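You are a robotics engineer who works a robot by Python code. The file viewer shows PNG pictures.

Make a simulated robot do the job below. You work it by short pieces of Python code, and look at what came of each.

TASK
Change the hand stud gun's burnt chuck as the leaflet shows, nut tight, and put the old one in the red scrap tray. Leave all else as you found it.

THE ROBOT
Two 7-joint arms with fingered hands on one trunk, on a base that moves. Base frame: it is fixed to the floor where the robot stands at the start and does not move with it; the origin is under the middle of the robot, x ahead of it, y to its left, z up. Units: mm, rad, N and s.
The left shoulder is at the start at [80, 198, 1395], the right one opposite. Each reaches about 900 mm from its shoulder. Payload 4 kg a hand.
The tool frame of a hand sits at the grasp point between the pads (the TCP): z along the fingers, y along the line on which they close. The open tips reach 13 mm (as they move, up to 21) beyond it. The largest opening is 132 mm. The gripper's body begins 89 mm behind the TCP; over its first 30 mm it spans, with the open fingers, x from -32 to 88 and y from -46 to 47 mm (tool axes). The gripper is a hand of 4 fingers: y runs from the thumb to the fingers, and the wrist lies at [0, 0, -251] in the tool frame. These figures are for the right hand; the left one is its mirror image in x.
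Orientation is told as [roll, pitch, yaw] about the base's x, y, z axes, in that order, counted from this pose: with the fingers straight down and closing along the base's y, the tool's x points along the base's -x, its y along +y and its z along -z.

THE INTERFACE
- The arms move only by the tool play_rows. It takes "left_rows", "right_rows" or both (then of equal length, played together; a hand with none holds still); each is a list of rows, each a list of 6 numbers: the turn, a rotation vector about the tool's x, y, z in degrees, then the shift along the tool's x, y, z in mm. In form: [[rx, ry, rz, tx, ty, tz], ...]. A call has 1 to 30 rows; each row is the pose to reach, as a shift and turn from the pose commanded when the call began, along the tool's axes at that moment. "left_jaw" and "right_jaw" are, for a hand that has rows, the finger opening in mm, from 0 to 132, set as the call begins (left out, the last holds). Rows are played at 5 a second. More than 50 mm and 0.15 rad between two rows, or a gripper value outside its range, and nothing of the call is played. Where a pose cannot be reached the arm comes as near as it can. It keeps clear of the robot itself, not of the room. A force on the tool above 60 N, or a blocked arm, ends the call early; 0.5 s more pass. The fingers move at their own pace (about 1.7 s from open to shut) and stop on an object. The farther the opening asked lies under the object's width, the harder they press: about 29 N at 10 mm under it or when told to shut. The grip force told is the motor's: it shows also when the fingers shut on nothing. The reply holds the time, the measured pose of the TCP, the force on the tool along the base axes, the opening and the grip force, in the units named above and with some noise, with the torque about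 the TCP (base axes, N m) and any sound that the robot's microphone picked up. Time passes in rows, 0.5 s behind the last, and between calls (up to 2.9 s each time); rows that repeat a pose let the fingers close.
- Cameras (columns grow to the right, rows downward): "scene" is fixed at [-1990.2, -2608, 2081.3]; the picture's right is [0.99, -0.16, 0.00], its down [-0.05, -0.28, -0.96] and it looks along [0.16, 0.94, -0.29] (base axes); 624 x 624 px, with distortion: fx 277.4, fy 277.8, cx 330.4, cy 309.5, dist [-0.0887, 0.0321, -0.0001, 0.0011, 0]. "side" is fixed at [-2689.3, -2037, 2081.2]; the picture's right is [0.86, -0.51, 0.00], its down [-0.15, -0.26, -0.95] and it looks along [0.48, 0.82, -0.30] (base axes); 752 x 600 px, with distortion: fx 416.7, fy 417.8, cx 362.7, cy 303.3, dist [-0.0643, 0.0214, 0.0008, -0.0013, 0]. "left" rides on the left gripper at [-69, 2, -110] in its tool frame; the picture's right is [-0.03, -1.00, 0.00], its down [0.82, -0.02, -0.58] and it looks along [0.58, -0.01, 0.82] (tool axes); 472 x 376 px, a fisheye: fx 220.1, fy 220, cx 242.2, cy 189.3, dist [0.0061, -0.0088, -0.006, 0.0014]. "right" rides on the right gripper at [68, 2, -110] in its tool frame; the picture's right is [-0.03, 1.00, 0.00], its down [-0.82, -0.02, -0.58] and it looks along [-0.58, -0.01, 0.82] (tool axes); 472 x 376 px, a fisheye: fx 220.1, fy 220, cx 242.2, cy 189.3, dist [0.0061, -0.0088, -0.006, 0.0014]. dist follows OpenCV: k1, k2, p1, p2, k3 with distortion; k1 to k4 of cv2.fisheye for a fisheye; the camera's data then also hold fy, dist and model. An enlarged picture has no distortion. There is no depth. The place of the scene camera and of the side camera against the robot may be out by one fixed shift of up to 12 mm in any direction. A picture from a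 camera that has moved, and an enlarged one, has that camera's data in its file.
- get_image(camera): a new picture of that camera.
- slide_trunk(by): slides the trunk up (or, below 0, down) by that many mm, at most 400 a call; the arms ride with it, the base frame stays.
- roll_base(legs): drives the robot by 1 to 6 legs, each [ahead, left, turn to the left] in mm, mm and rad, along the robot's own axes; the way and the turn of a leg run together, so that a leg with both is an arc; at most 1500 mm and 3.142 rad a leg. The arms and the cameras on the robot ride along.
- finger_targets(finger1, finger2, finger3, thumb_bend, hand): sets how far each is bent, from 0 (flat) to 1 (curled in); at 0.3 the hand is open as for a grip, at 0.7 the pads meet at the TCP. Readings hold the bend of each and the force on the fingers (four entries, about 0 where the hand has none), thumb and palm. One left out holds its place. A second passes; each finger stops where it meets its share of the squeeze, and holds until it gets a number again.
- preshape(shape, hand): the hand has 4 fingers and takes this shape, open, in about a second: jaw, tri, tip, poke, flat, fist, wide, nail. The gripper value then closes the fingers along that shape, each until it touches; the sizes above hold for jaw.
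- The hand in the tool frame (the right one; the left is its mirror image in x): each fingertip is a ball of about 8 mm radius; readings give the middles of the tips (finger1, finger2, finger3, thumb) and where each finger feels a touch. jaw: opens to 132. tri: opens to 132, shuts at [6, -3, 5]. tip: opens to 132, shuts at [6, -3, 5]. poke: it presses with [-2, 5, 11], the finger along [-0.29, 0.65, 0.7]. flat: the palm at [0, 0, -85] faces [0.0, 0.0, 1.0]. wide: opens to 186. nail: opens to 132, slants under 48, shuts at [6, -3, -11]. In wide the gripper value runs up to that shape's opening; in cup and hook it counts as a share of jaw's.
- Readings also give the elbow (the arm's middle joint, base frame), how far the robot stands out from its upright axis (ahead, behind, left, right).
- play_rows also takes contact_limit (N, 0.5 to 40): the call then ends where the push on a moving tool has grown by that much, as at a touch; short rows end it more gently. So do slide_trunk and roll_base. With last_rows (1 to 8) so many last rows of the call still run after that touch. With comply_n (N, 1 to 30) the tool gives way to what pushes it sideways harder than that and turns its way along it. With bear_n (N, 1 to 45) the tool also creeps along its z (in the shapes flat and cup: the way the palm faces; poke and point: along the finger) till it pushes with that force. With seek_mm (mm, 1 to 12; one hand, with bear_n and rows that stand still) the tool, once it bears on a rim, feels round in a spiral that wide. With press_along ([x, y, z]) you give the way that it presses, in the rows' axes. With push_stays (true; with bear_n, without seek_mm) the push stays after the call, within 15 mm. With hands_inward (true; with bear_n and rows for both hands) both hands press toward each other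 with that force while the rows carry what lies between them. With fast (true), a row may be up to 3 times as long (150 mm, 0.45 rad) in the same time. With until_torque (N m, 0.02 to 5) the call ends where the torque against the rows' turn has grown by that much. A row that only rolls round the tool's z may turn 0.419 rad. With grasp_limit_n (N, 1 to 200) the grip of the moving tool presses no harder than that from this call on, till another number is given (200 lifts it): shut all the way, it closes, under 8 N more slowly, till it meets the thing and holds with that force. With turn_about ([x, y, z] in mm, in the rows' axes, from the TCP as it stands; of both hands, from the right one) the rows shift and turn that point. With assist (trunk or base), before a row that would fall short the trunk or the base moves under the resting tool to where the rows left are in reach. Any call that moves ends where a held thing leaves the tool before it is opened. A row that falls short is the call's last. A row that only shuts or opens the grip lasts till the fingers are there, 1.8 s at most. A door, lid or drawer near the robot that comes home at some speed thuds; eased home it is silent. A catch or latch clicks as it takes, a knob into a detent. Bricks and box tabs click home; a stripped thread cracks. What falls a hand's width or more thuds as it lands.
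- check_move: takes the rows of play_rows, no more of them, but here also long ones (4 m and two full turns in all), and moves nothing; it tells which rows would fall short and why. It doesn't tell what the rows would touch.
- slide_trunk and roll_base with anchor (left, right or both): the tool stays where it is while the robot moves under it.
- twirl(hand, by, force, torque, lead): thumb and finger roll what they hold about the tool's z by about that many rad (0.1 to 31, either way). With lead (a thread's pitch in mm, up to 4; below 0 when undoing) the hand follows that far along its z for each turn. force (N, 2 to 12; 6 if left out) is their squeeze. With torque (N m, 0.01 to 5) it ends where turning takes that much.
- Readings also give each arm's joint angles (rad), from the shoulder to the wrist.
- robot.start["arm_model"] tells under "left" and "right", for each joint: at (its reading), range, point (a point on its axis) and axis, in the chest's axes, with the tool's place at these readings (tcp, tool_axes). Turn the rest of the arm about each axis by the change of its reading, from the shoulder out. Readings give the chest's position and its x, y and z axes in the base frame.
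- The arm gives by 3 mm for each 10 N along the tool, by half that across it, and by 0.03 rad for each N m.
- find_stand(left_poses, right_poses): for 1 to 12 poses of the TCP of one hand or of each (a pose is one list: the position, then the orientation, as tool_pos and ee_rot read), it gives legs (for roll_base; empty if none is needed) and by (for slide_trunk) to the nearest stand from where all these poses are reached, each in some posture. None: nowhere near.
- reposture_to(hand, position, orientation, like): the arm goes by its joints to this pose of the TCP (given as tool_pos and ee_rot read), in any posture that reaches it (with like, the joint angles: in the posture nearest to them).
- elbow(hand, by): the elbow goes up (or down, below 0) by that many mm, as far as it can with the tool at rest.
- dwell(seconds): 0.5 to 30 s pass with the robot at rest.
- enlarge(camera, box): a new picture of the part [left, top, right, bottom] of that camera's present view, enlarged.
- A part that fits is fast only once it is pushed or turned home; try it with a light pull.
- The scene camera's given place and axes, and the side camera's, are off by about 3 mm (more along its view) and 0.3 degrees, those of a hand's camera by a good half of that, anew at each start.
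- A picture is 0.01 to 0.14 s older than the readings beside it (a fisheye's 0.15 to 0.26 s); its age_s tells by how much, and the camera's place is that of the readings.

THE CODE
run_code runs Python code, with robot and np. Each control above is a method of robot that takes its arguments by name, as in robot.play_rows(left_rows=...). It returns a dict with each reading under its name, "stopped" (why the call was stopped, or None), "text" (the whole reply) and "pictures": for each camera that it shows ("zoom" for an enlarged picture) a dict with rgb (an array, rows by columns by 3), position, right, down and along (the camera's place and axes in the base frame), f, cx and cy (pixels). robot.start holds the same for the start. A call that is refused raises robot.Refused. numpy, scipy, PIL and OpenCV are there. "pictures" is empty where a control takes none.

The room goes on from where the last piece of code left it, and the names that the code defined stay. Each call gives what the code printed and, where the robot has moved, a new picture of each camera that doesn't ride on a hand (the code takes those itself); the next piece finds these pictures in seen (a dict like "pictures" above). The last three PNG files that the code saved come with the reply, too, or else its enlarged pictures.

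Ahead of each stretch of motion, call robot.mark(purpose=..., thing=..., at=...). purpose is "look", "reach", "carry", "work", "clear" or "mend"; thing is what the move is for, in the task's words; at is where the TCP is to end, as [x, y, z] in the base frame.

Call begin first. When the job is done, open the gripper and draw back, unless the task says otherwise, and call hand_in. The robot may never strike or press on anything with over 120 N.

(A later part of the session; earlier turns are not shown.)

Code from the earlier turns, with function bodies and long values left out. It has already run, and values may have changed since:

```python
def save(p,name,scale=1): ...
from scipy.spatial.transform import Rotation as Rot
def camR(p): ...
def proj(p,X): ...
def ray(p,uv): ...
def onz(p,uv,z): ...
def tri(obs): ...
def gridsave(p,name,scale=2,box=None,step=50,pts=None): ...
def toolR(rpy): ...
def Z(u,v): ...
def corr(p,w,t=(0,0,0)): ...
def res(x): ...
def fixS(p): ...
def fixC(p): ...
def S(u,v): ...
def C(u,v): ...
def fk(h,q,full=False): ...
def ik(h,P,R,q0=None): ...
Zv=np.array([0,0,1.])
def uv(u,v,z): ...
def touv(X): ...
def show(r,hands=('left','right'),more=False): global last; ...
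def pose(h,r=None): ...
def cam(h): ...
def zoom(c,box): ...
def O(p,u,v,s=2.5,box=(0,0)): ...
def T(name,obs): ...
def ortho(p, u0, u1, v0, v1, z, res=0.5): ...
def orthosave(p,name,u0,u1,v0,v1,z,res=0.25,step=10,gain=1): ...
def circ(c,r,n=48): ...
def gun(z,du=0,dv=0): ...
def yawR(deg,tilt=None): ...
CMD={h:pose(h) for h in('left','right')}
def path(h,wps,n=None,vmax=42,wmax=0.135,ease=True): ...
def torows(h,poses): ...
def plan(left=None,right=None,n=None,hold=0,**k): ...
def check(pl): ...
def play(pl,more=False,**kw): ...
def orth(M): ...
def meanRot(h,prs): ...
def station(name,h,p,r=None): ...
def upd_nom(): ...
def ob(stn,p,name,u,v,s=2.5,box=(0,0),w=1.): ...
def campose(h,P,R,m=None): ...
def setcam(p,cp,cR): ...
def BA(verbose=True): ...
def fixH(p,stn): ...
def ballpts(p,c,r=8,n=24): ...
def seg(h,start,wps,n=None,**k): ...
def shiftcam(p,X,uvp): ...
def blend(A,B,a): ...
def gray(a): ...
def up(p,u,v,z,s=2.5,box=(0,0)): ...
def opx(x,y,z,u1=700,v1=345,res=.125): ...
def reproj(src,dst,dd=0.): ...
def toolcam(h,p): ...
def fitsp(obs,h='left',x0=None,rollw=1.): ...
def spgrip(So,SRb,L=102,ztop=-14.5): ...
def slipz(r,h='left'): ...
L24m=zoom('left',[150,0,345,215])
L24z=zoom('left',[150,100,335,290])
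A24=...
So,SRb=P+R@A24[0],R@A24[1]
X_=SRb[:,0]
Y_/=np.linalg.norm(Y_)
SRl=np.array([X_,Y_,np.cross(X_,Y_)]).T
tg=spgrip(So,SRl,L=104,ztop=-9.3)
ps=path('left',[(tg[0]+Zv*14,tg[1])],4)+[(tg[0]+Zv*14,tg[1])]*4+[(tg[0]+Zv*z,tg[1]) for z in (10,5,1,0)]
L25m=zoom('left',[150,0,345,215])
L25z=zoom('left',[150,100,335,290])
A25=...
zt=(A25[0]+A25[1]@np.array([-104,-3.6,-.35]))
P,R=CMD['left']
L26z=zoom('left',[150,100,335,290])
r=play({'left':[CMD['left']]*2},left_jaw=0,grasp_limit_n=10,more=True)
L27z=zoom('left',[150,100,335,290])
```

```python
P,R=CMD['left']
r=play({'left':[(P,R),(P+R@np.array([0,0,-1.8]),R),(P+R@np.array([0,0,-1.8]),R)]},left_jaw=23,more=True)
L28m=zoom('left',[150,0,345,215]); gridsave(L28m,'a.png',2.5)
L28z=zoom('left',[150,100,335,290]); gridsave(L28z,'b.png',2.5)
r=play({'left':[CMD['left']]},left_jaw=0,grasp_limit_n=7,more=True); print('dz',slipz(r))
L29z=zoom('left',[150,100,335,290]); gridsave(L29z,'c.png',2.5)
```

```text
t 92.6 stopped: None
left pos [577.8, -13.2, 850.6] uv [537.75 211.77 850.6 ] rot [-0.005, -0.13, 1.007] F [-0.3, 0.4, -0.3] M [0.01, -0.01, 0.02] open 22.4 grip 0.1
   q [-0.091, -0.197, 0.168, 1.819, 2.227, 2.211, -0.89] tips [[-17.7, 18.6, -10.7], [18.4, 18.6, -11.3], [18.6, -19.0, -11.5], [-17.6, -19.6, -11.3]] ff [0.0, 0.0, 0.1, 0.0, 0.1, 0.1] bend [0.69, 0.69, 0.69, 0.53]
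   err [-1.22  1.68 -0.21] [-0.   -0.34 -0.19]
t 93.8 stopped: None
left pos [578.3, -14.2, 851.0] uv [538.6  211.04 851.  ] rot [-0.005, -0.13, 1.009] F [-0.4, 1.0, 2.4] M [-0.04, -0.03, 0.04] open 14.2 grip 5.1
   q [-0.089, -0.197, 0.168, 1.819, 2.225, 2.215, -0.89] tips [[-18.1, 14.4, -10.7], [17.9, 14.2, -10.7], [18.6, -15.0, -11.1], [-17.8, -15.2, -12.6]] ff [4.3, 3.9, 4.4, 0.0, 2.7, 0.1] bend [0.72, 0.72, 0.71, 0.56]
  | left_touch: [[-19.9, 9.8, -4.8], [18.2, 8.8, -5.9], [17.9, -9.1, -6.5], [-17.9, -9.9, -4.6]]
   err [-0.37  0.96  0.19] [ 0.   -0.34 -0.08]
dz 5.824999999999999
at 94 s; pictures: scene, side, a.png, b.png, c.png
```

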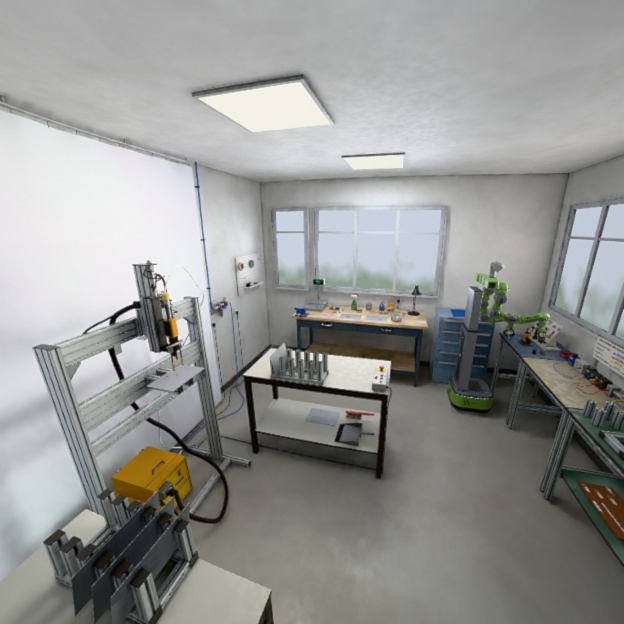

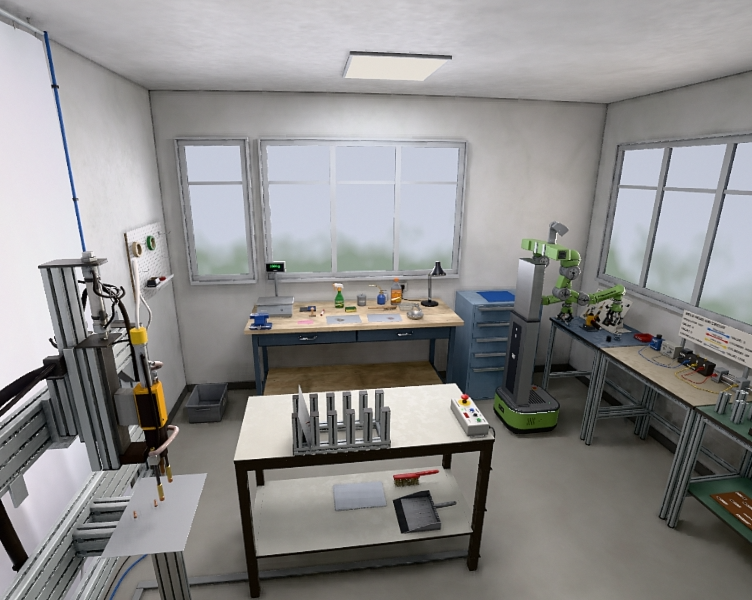

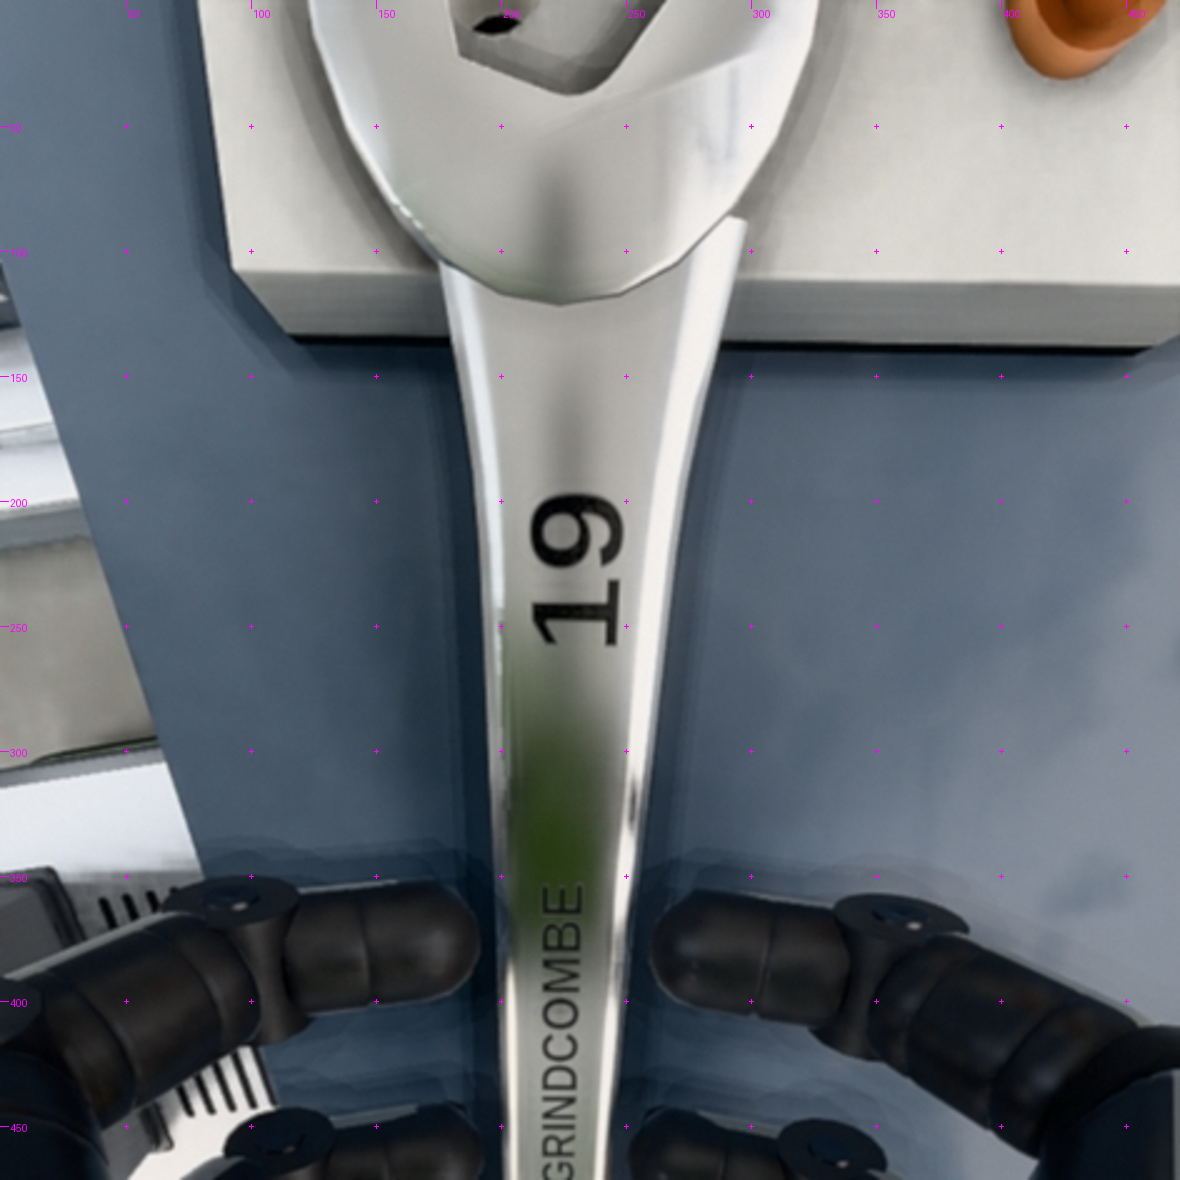

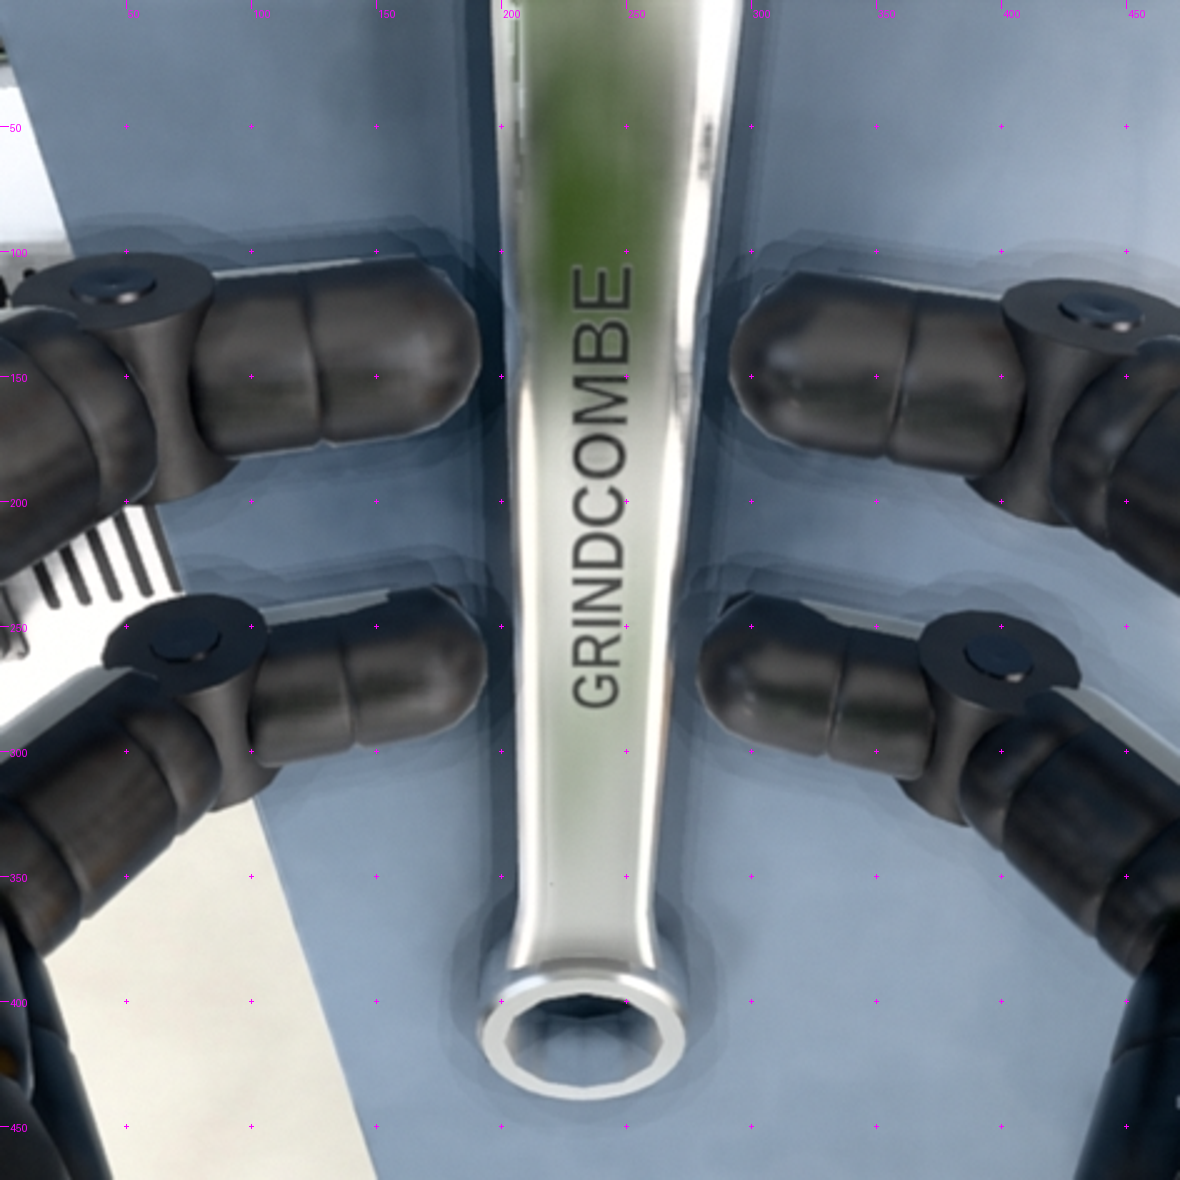

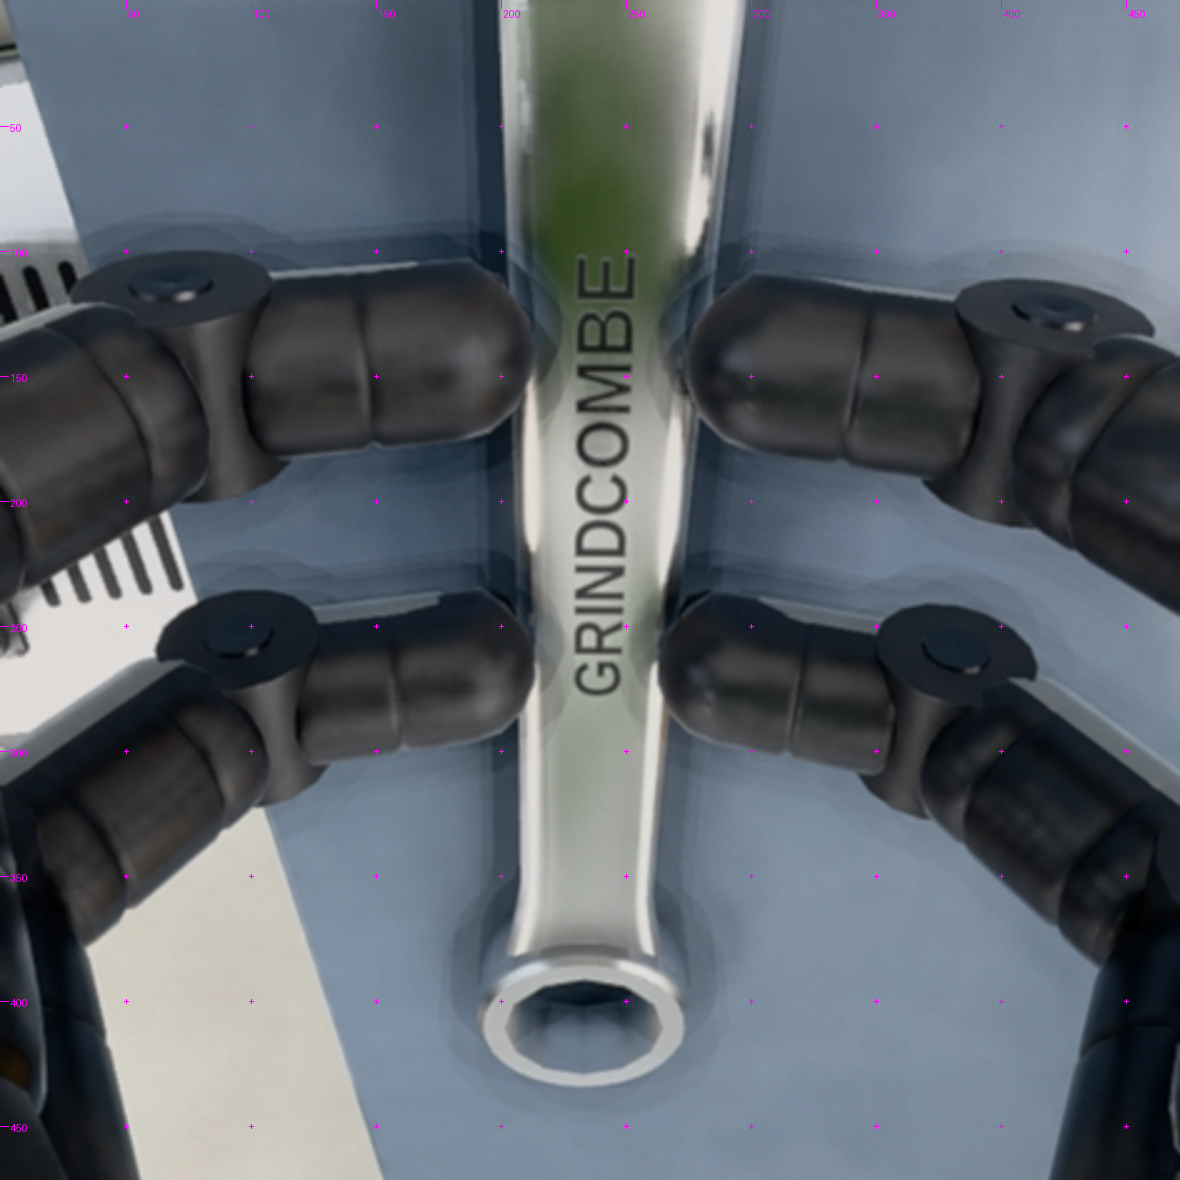

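```python
r=play({'left':[CMD['left']]*3},left_jaw=0,grasp_limit_n=14,more=True); print('dz',slipz(r))
L30z=zoom('left',[150,100,335,290]); gridsave(L30z,'c.png',2.5)
```

```text
t 94.5 stopped: None
left pos [578.3, -14.2, 851.0] uv [538.6  211.04 851.  ] rot [-0.005, -0.13, 1.009] F [-1.0, 0.5, 2.3] M [-0.02, 0.02, 0.02] open 14.1 grip 5.1
   q [-0.089, -0.197, 0.168, 1.819, 2.227, 2.213, -0.89] tips [[-18.1, 14.4, -10.7], [17.9, 14.2, -10.7], [18.6, -15.0, -11.1], [-17.8, -15.2, -12.6]] ff [4.1, 3.8, 4.3, 0.1, 2.6, 0.0] bend [0.72, 0.72, 0.71, 0.55]
  | left_touch: [[-19.5, 8.8, -5.0], [18.0, 8.0, -5.5], [18.0, -8.2, -5.7], [-17.8, -9.9, -5.7]]
   err [-0.37  0.96  0.19] [ 0.   -0.34 -0.08]
dz 5.799999999999999
at 95 s; pictures: scene, side, c.png
```

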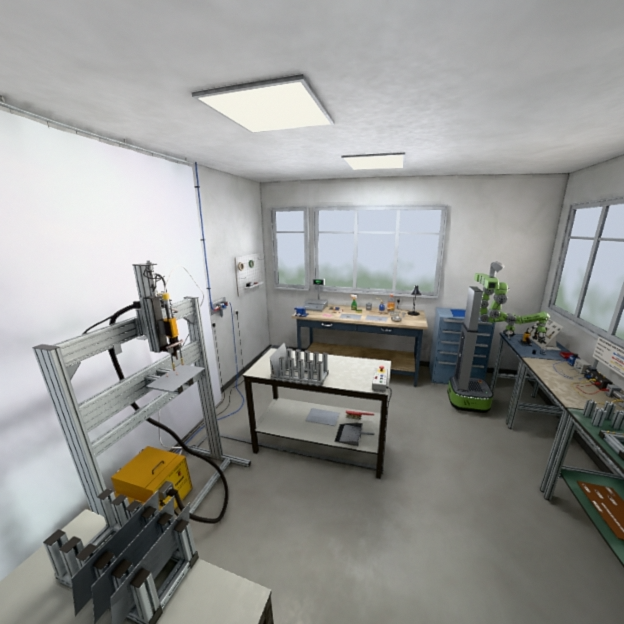

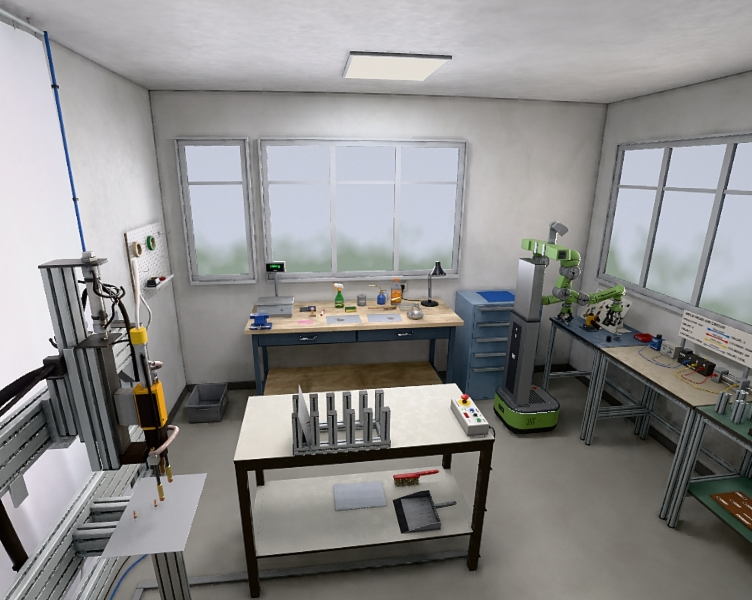

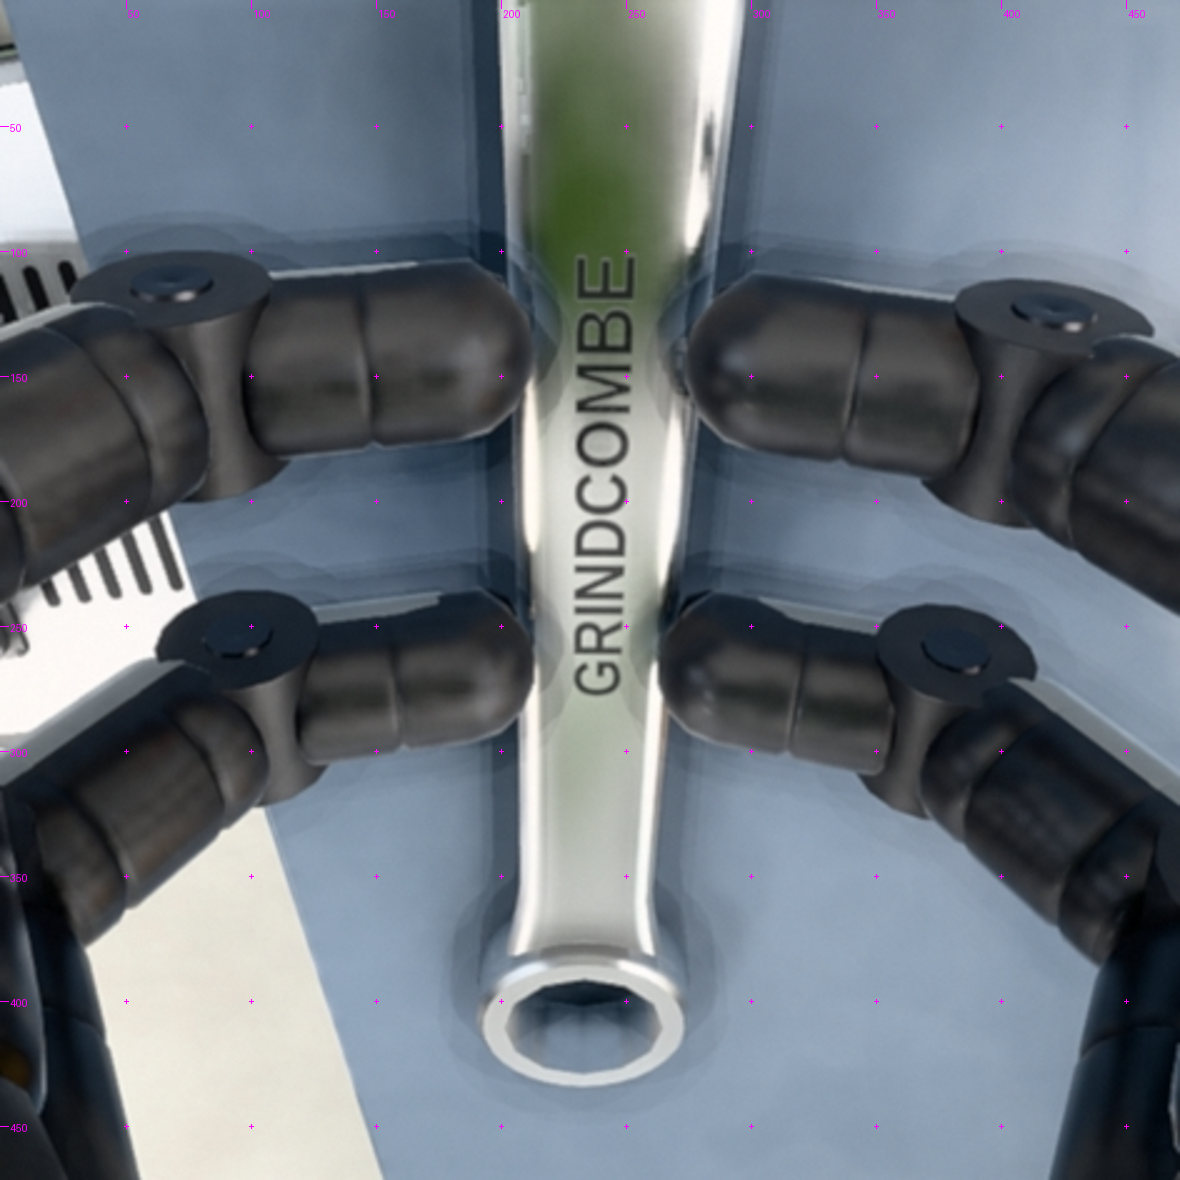

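```python
R12=cam('right'); station('R12','right',R12)
R12z=zoom('right',[440,120,472,230]); gridsave(R12z,'a.png',2.5); print({k:R12z[k] for k in('f','cx','cy')})
Sg=zoom('side',[570,292,617,330]); gridsave(Sg,'b.png',6,box=[270,170,420,370],step=0)
Cg=zoom('scene',[510,315,549,354]); gridsave(Cg,'c.png',6,box=[200,170,350,370],step=0)
print(proj(Sg,gun(1005)),proj(Cg,gun(1005)),proj(R12z,gun(1005)))
```

```text
{'f': 526.8, 'cx': -600.7, 'cy': 303.0}
[[346.47 293.93]] [[280.75 244.79]] [[546.77 242.3 ]]
at 95 s; pictures: a.png, b.png, c.png
```

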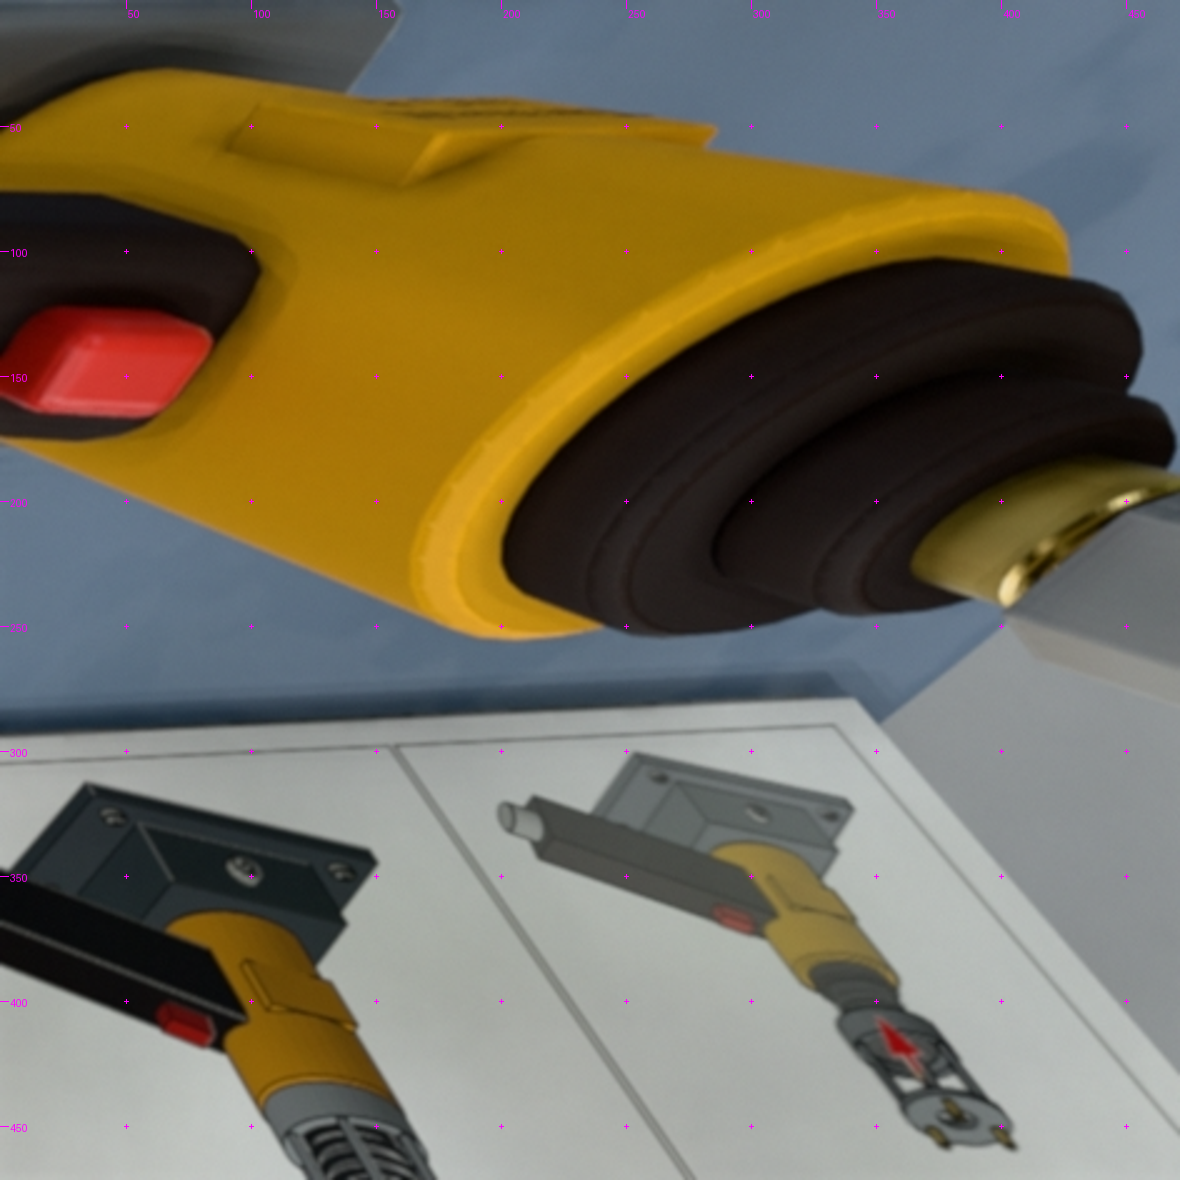

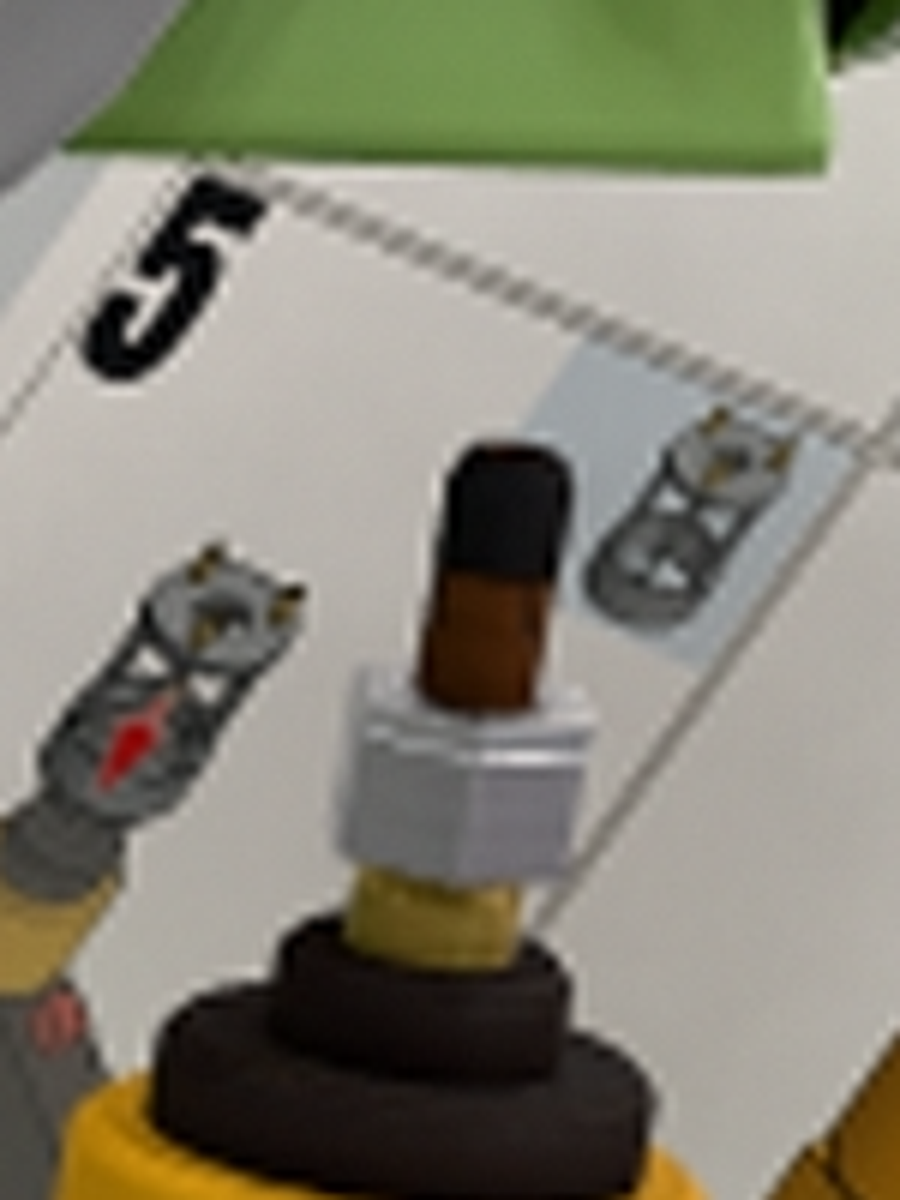

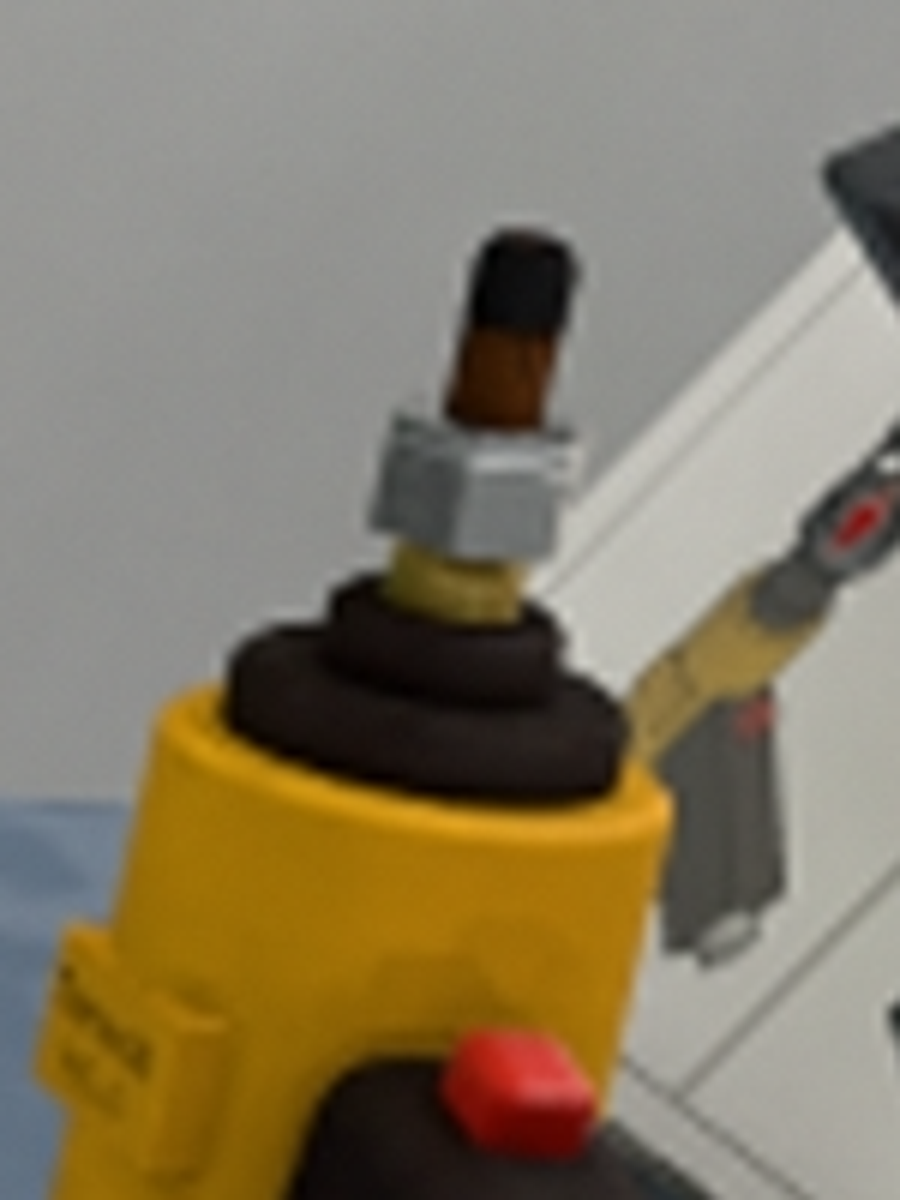

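```python
P,R=CMD['left']=blend(CMD['left'],pose('left'),0.5)
robot.mark(purpose='carry',thing='spanner',at=list(P+Zv*25))
r=play({'left':[(P+R@np.array([0,0,1.3]),R)]*2+[(P+Zv*z,R) for z in (1,6,14,22,26)]},more=True); print('dz',slipz(r))
L31m=zoom('left',[150,0,345,215]); gridsave(L31m,'a.png',2.5)
L31z=zoom('left',[150,100,335,290]); gridsave(L31z,'b.png',2.5)
L31w=zoom('left',[130,0,400,290]); gridsave(L31w,'c.png',2.5)
```

```text
t 96.3 stopped: None
left pos [578.0, -15.4, 875.9] uv [538.79 209.82 875.9 ] rot [-0.004, -0.127, 1.006] F [-0.5, -0.1, -1.3] M [-0.01, 0.02, -0.02] open 12.9 grip 14.0
   q [-0.091, -0.218, 0.229, 1.854, 2.142, 2.339, -0.984] tips [[-18.1, 14.4, -10.7], [17.9, 14.2, -10.7], [17.4, -13.8, -11.4], [-17.8, -15.0, -11.2]] ff [9.5, 10.2, 9.7, 0.1, 9.8, 0.1] bend [0.72, 0.72, 0.72, 0.55]
  | left_touch: [[-18.0, 8.9, -3.9], [18.5, 8.8, -4.0], [16.1, -8.6, -4.5], [-15.7, -10.1, -4.1]]
   err [ 0.01 -0.74 -1.01] [-0.12 -0.03 -0.2 ]
dz 6.875
at 96 s; pictures: scene, side, a.png, b.png, c.png
```

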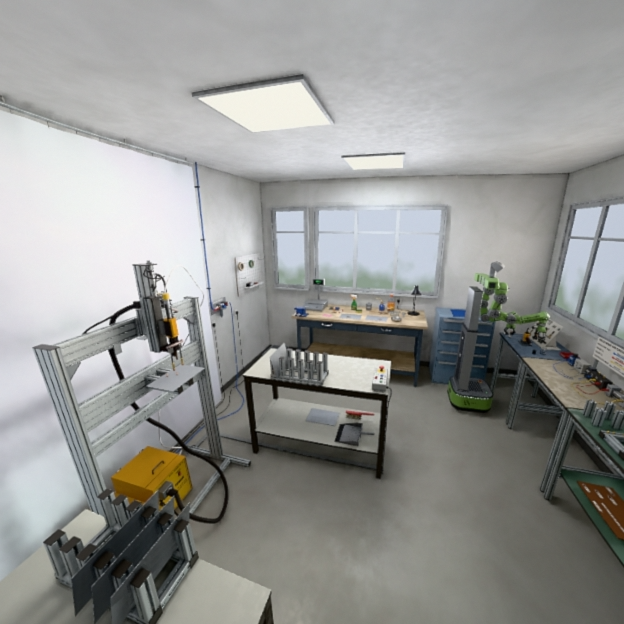

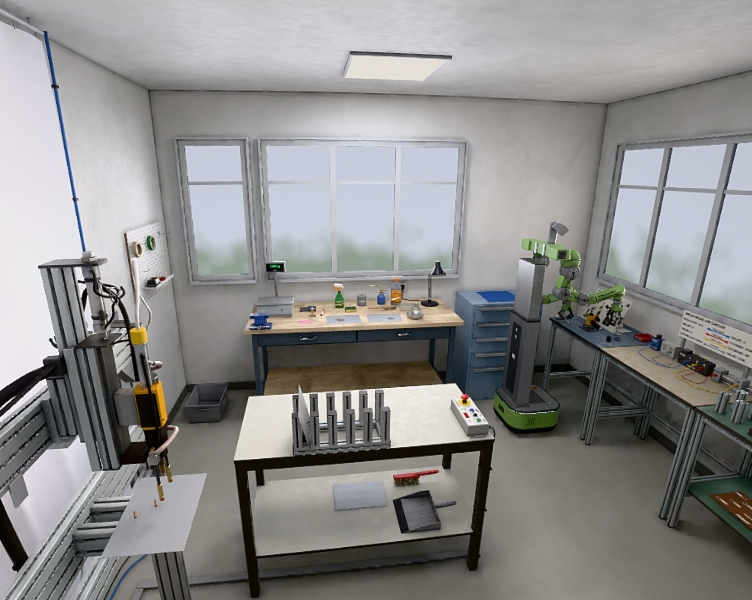

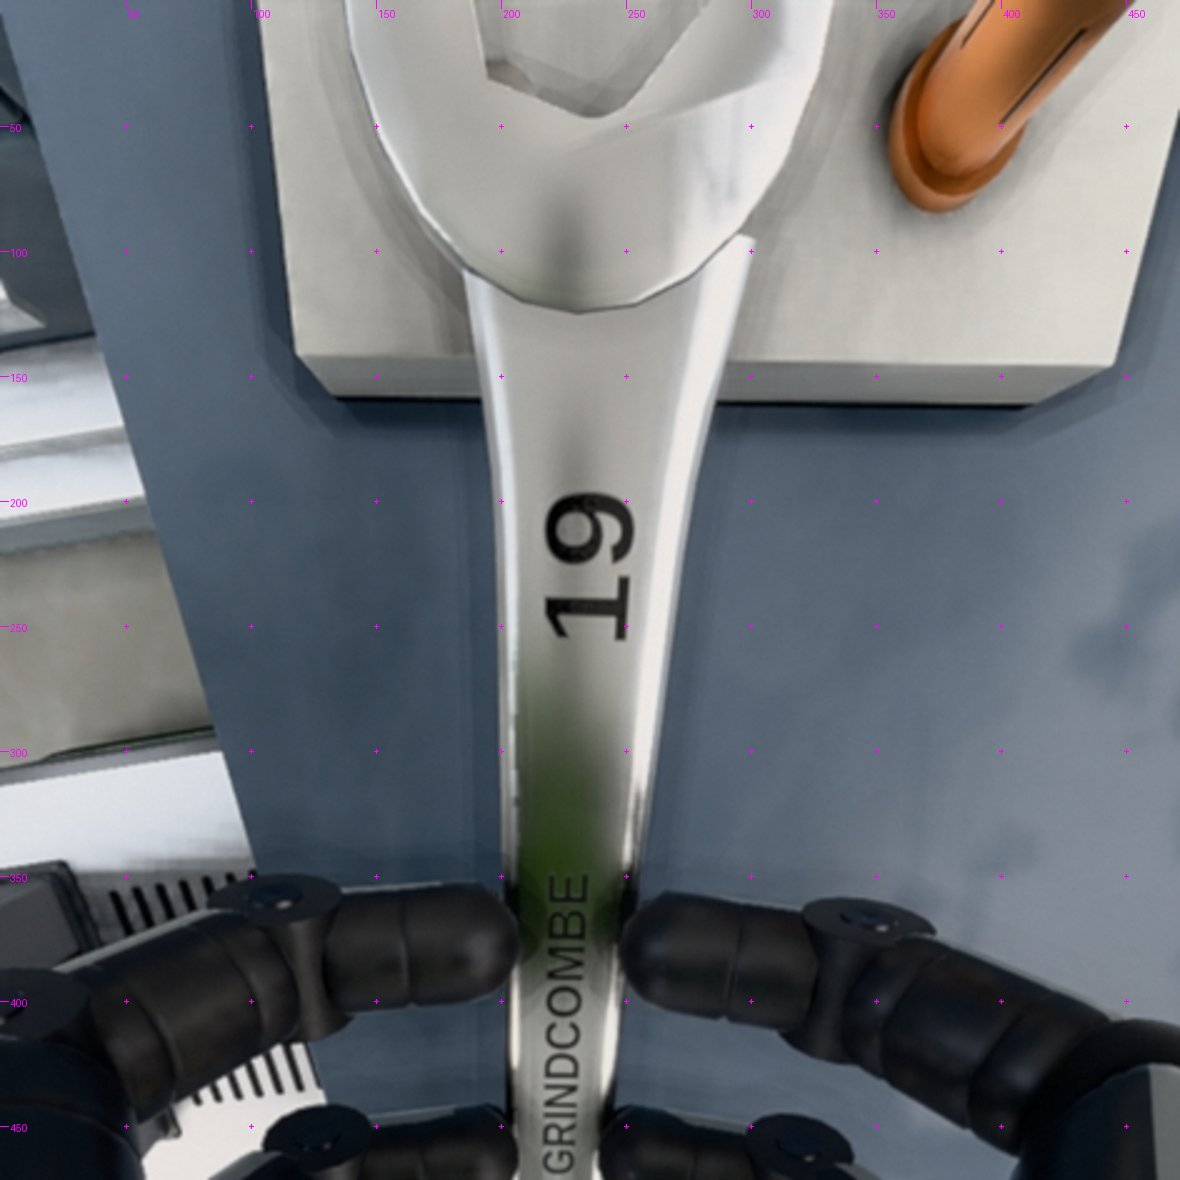

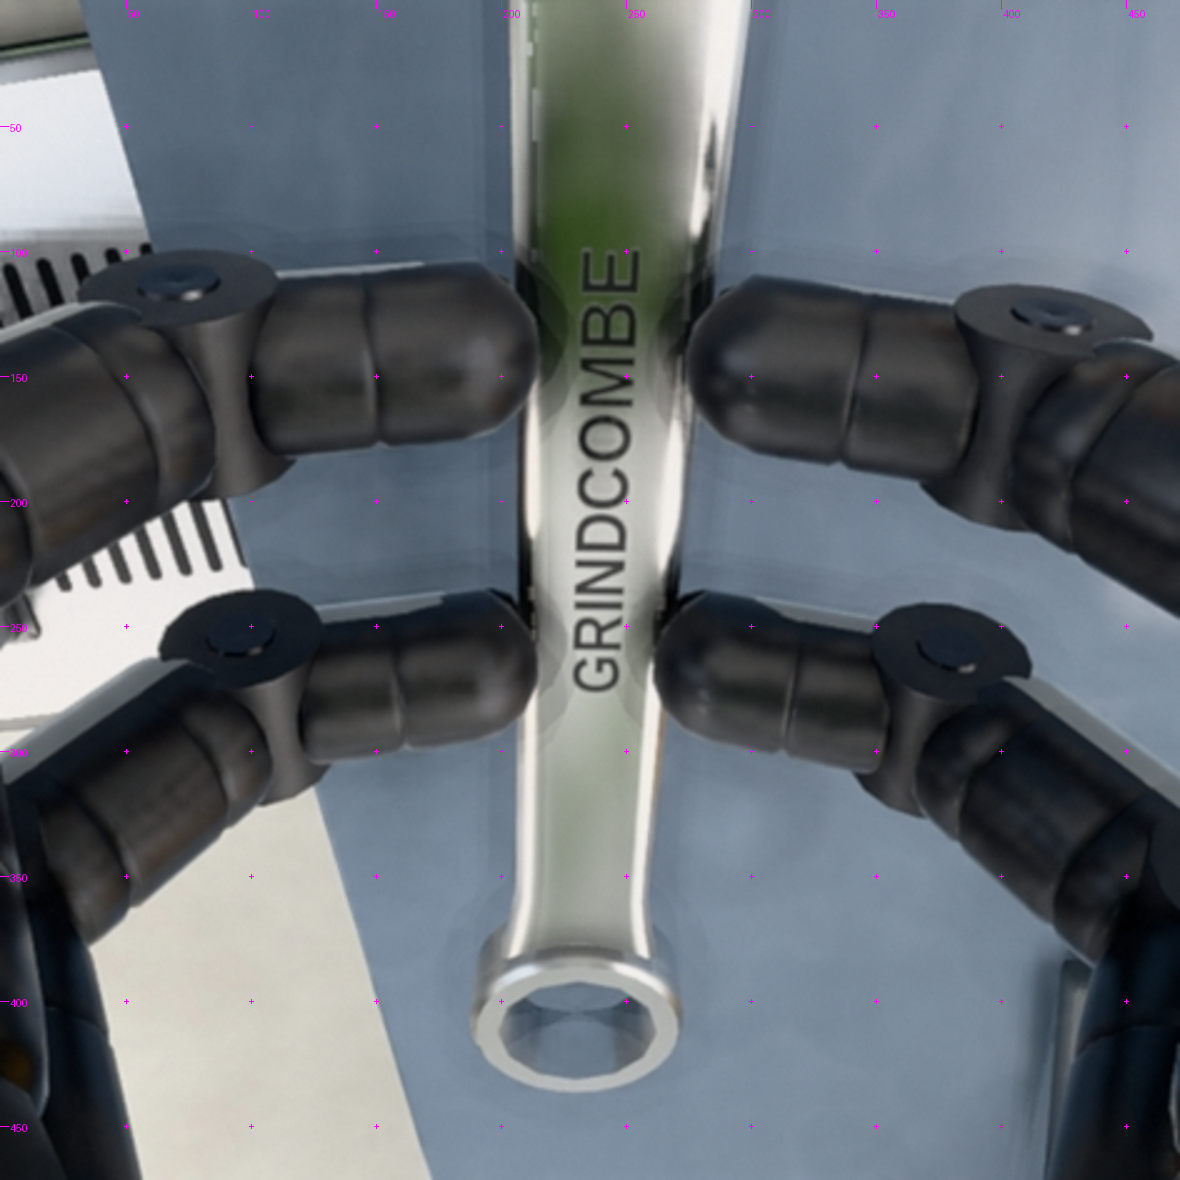

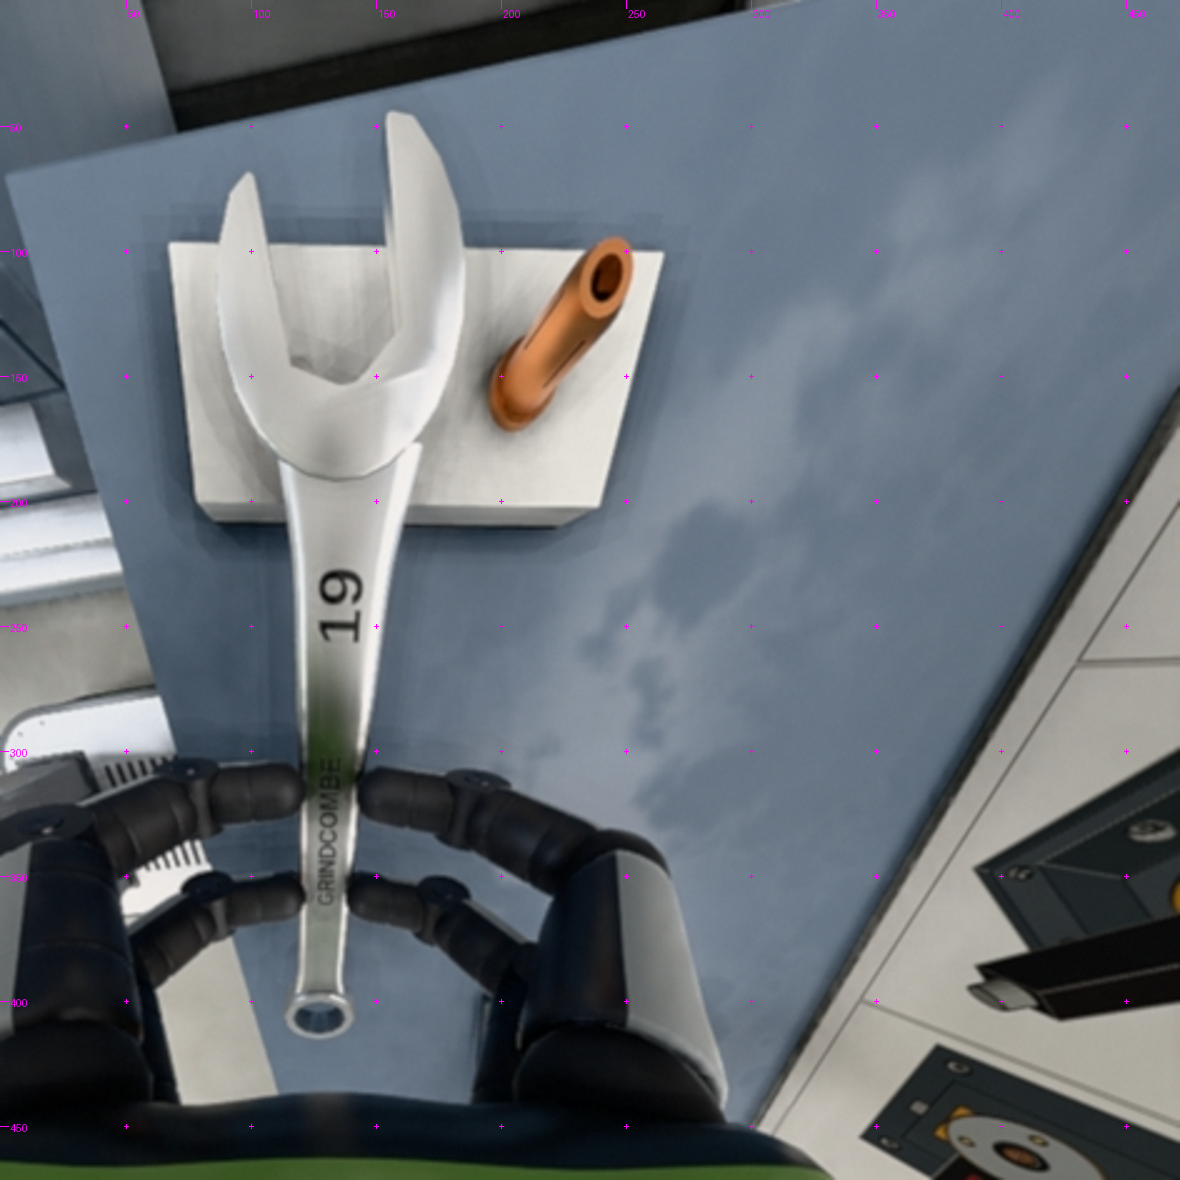

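```python
import inspect
obs=[(L31m,'jawB',487,77),(L31m,'neck',756,239),(L31m,'oneA',629,577),(L31m,'oneB',626,641),(L31m,'nine',590,492),(L31z,'E',639,250),(L31z,'G',596,692),(L31z,'ring',576,1030),(L31w,'tipA',389,112),(L31w,'tipB',249,172),(L31w,'jawA',400,330)]
So,SRt=fitsp(obs,rollw=30)
p=cam('left'); gridsave(p,'a.png',2.5,step=50)
gridsave(L31w,'b.png',2.5,step=0)
```

```text
origin [-103.23    1.01   -3.93] rot deg [-1.05  1.63  0.8 ] res [-0.44  1.71 -0.41  0.71 -1.14  0.59 -0.85  0.03 -0.53  0.89  1.4  -1.64 -0.68 -1.12  0.44  1.36 -0.26 -1.35  2.46 -0.75  0.77 -1.47 -0.55]
  shank top at x=-18: [-17.98  -1.41  -5.95]
  shank top at x=18: [18.   -0.92 -6.97]
at 96 s; pictures: a.png, b.png
```

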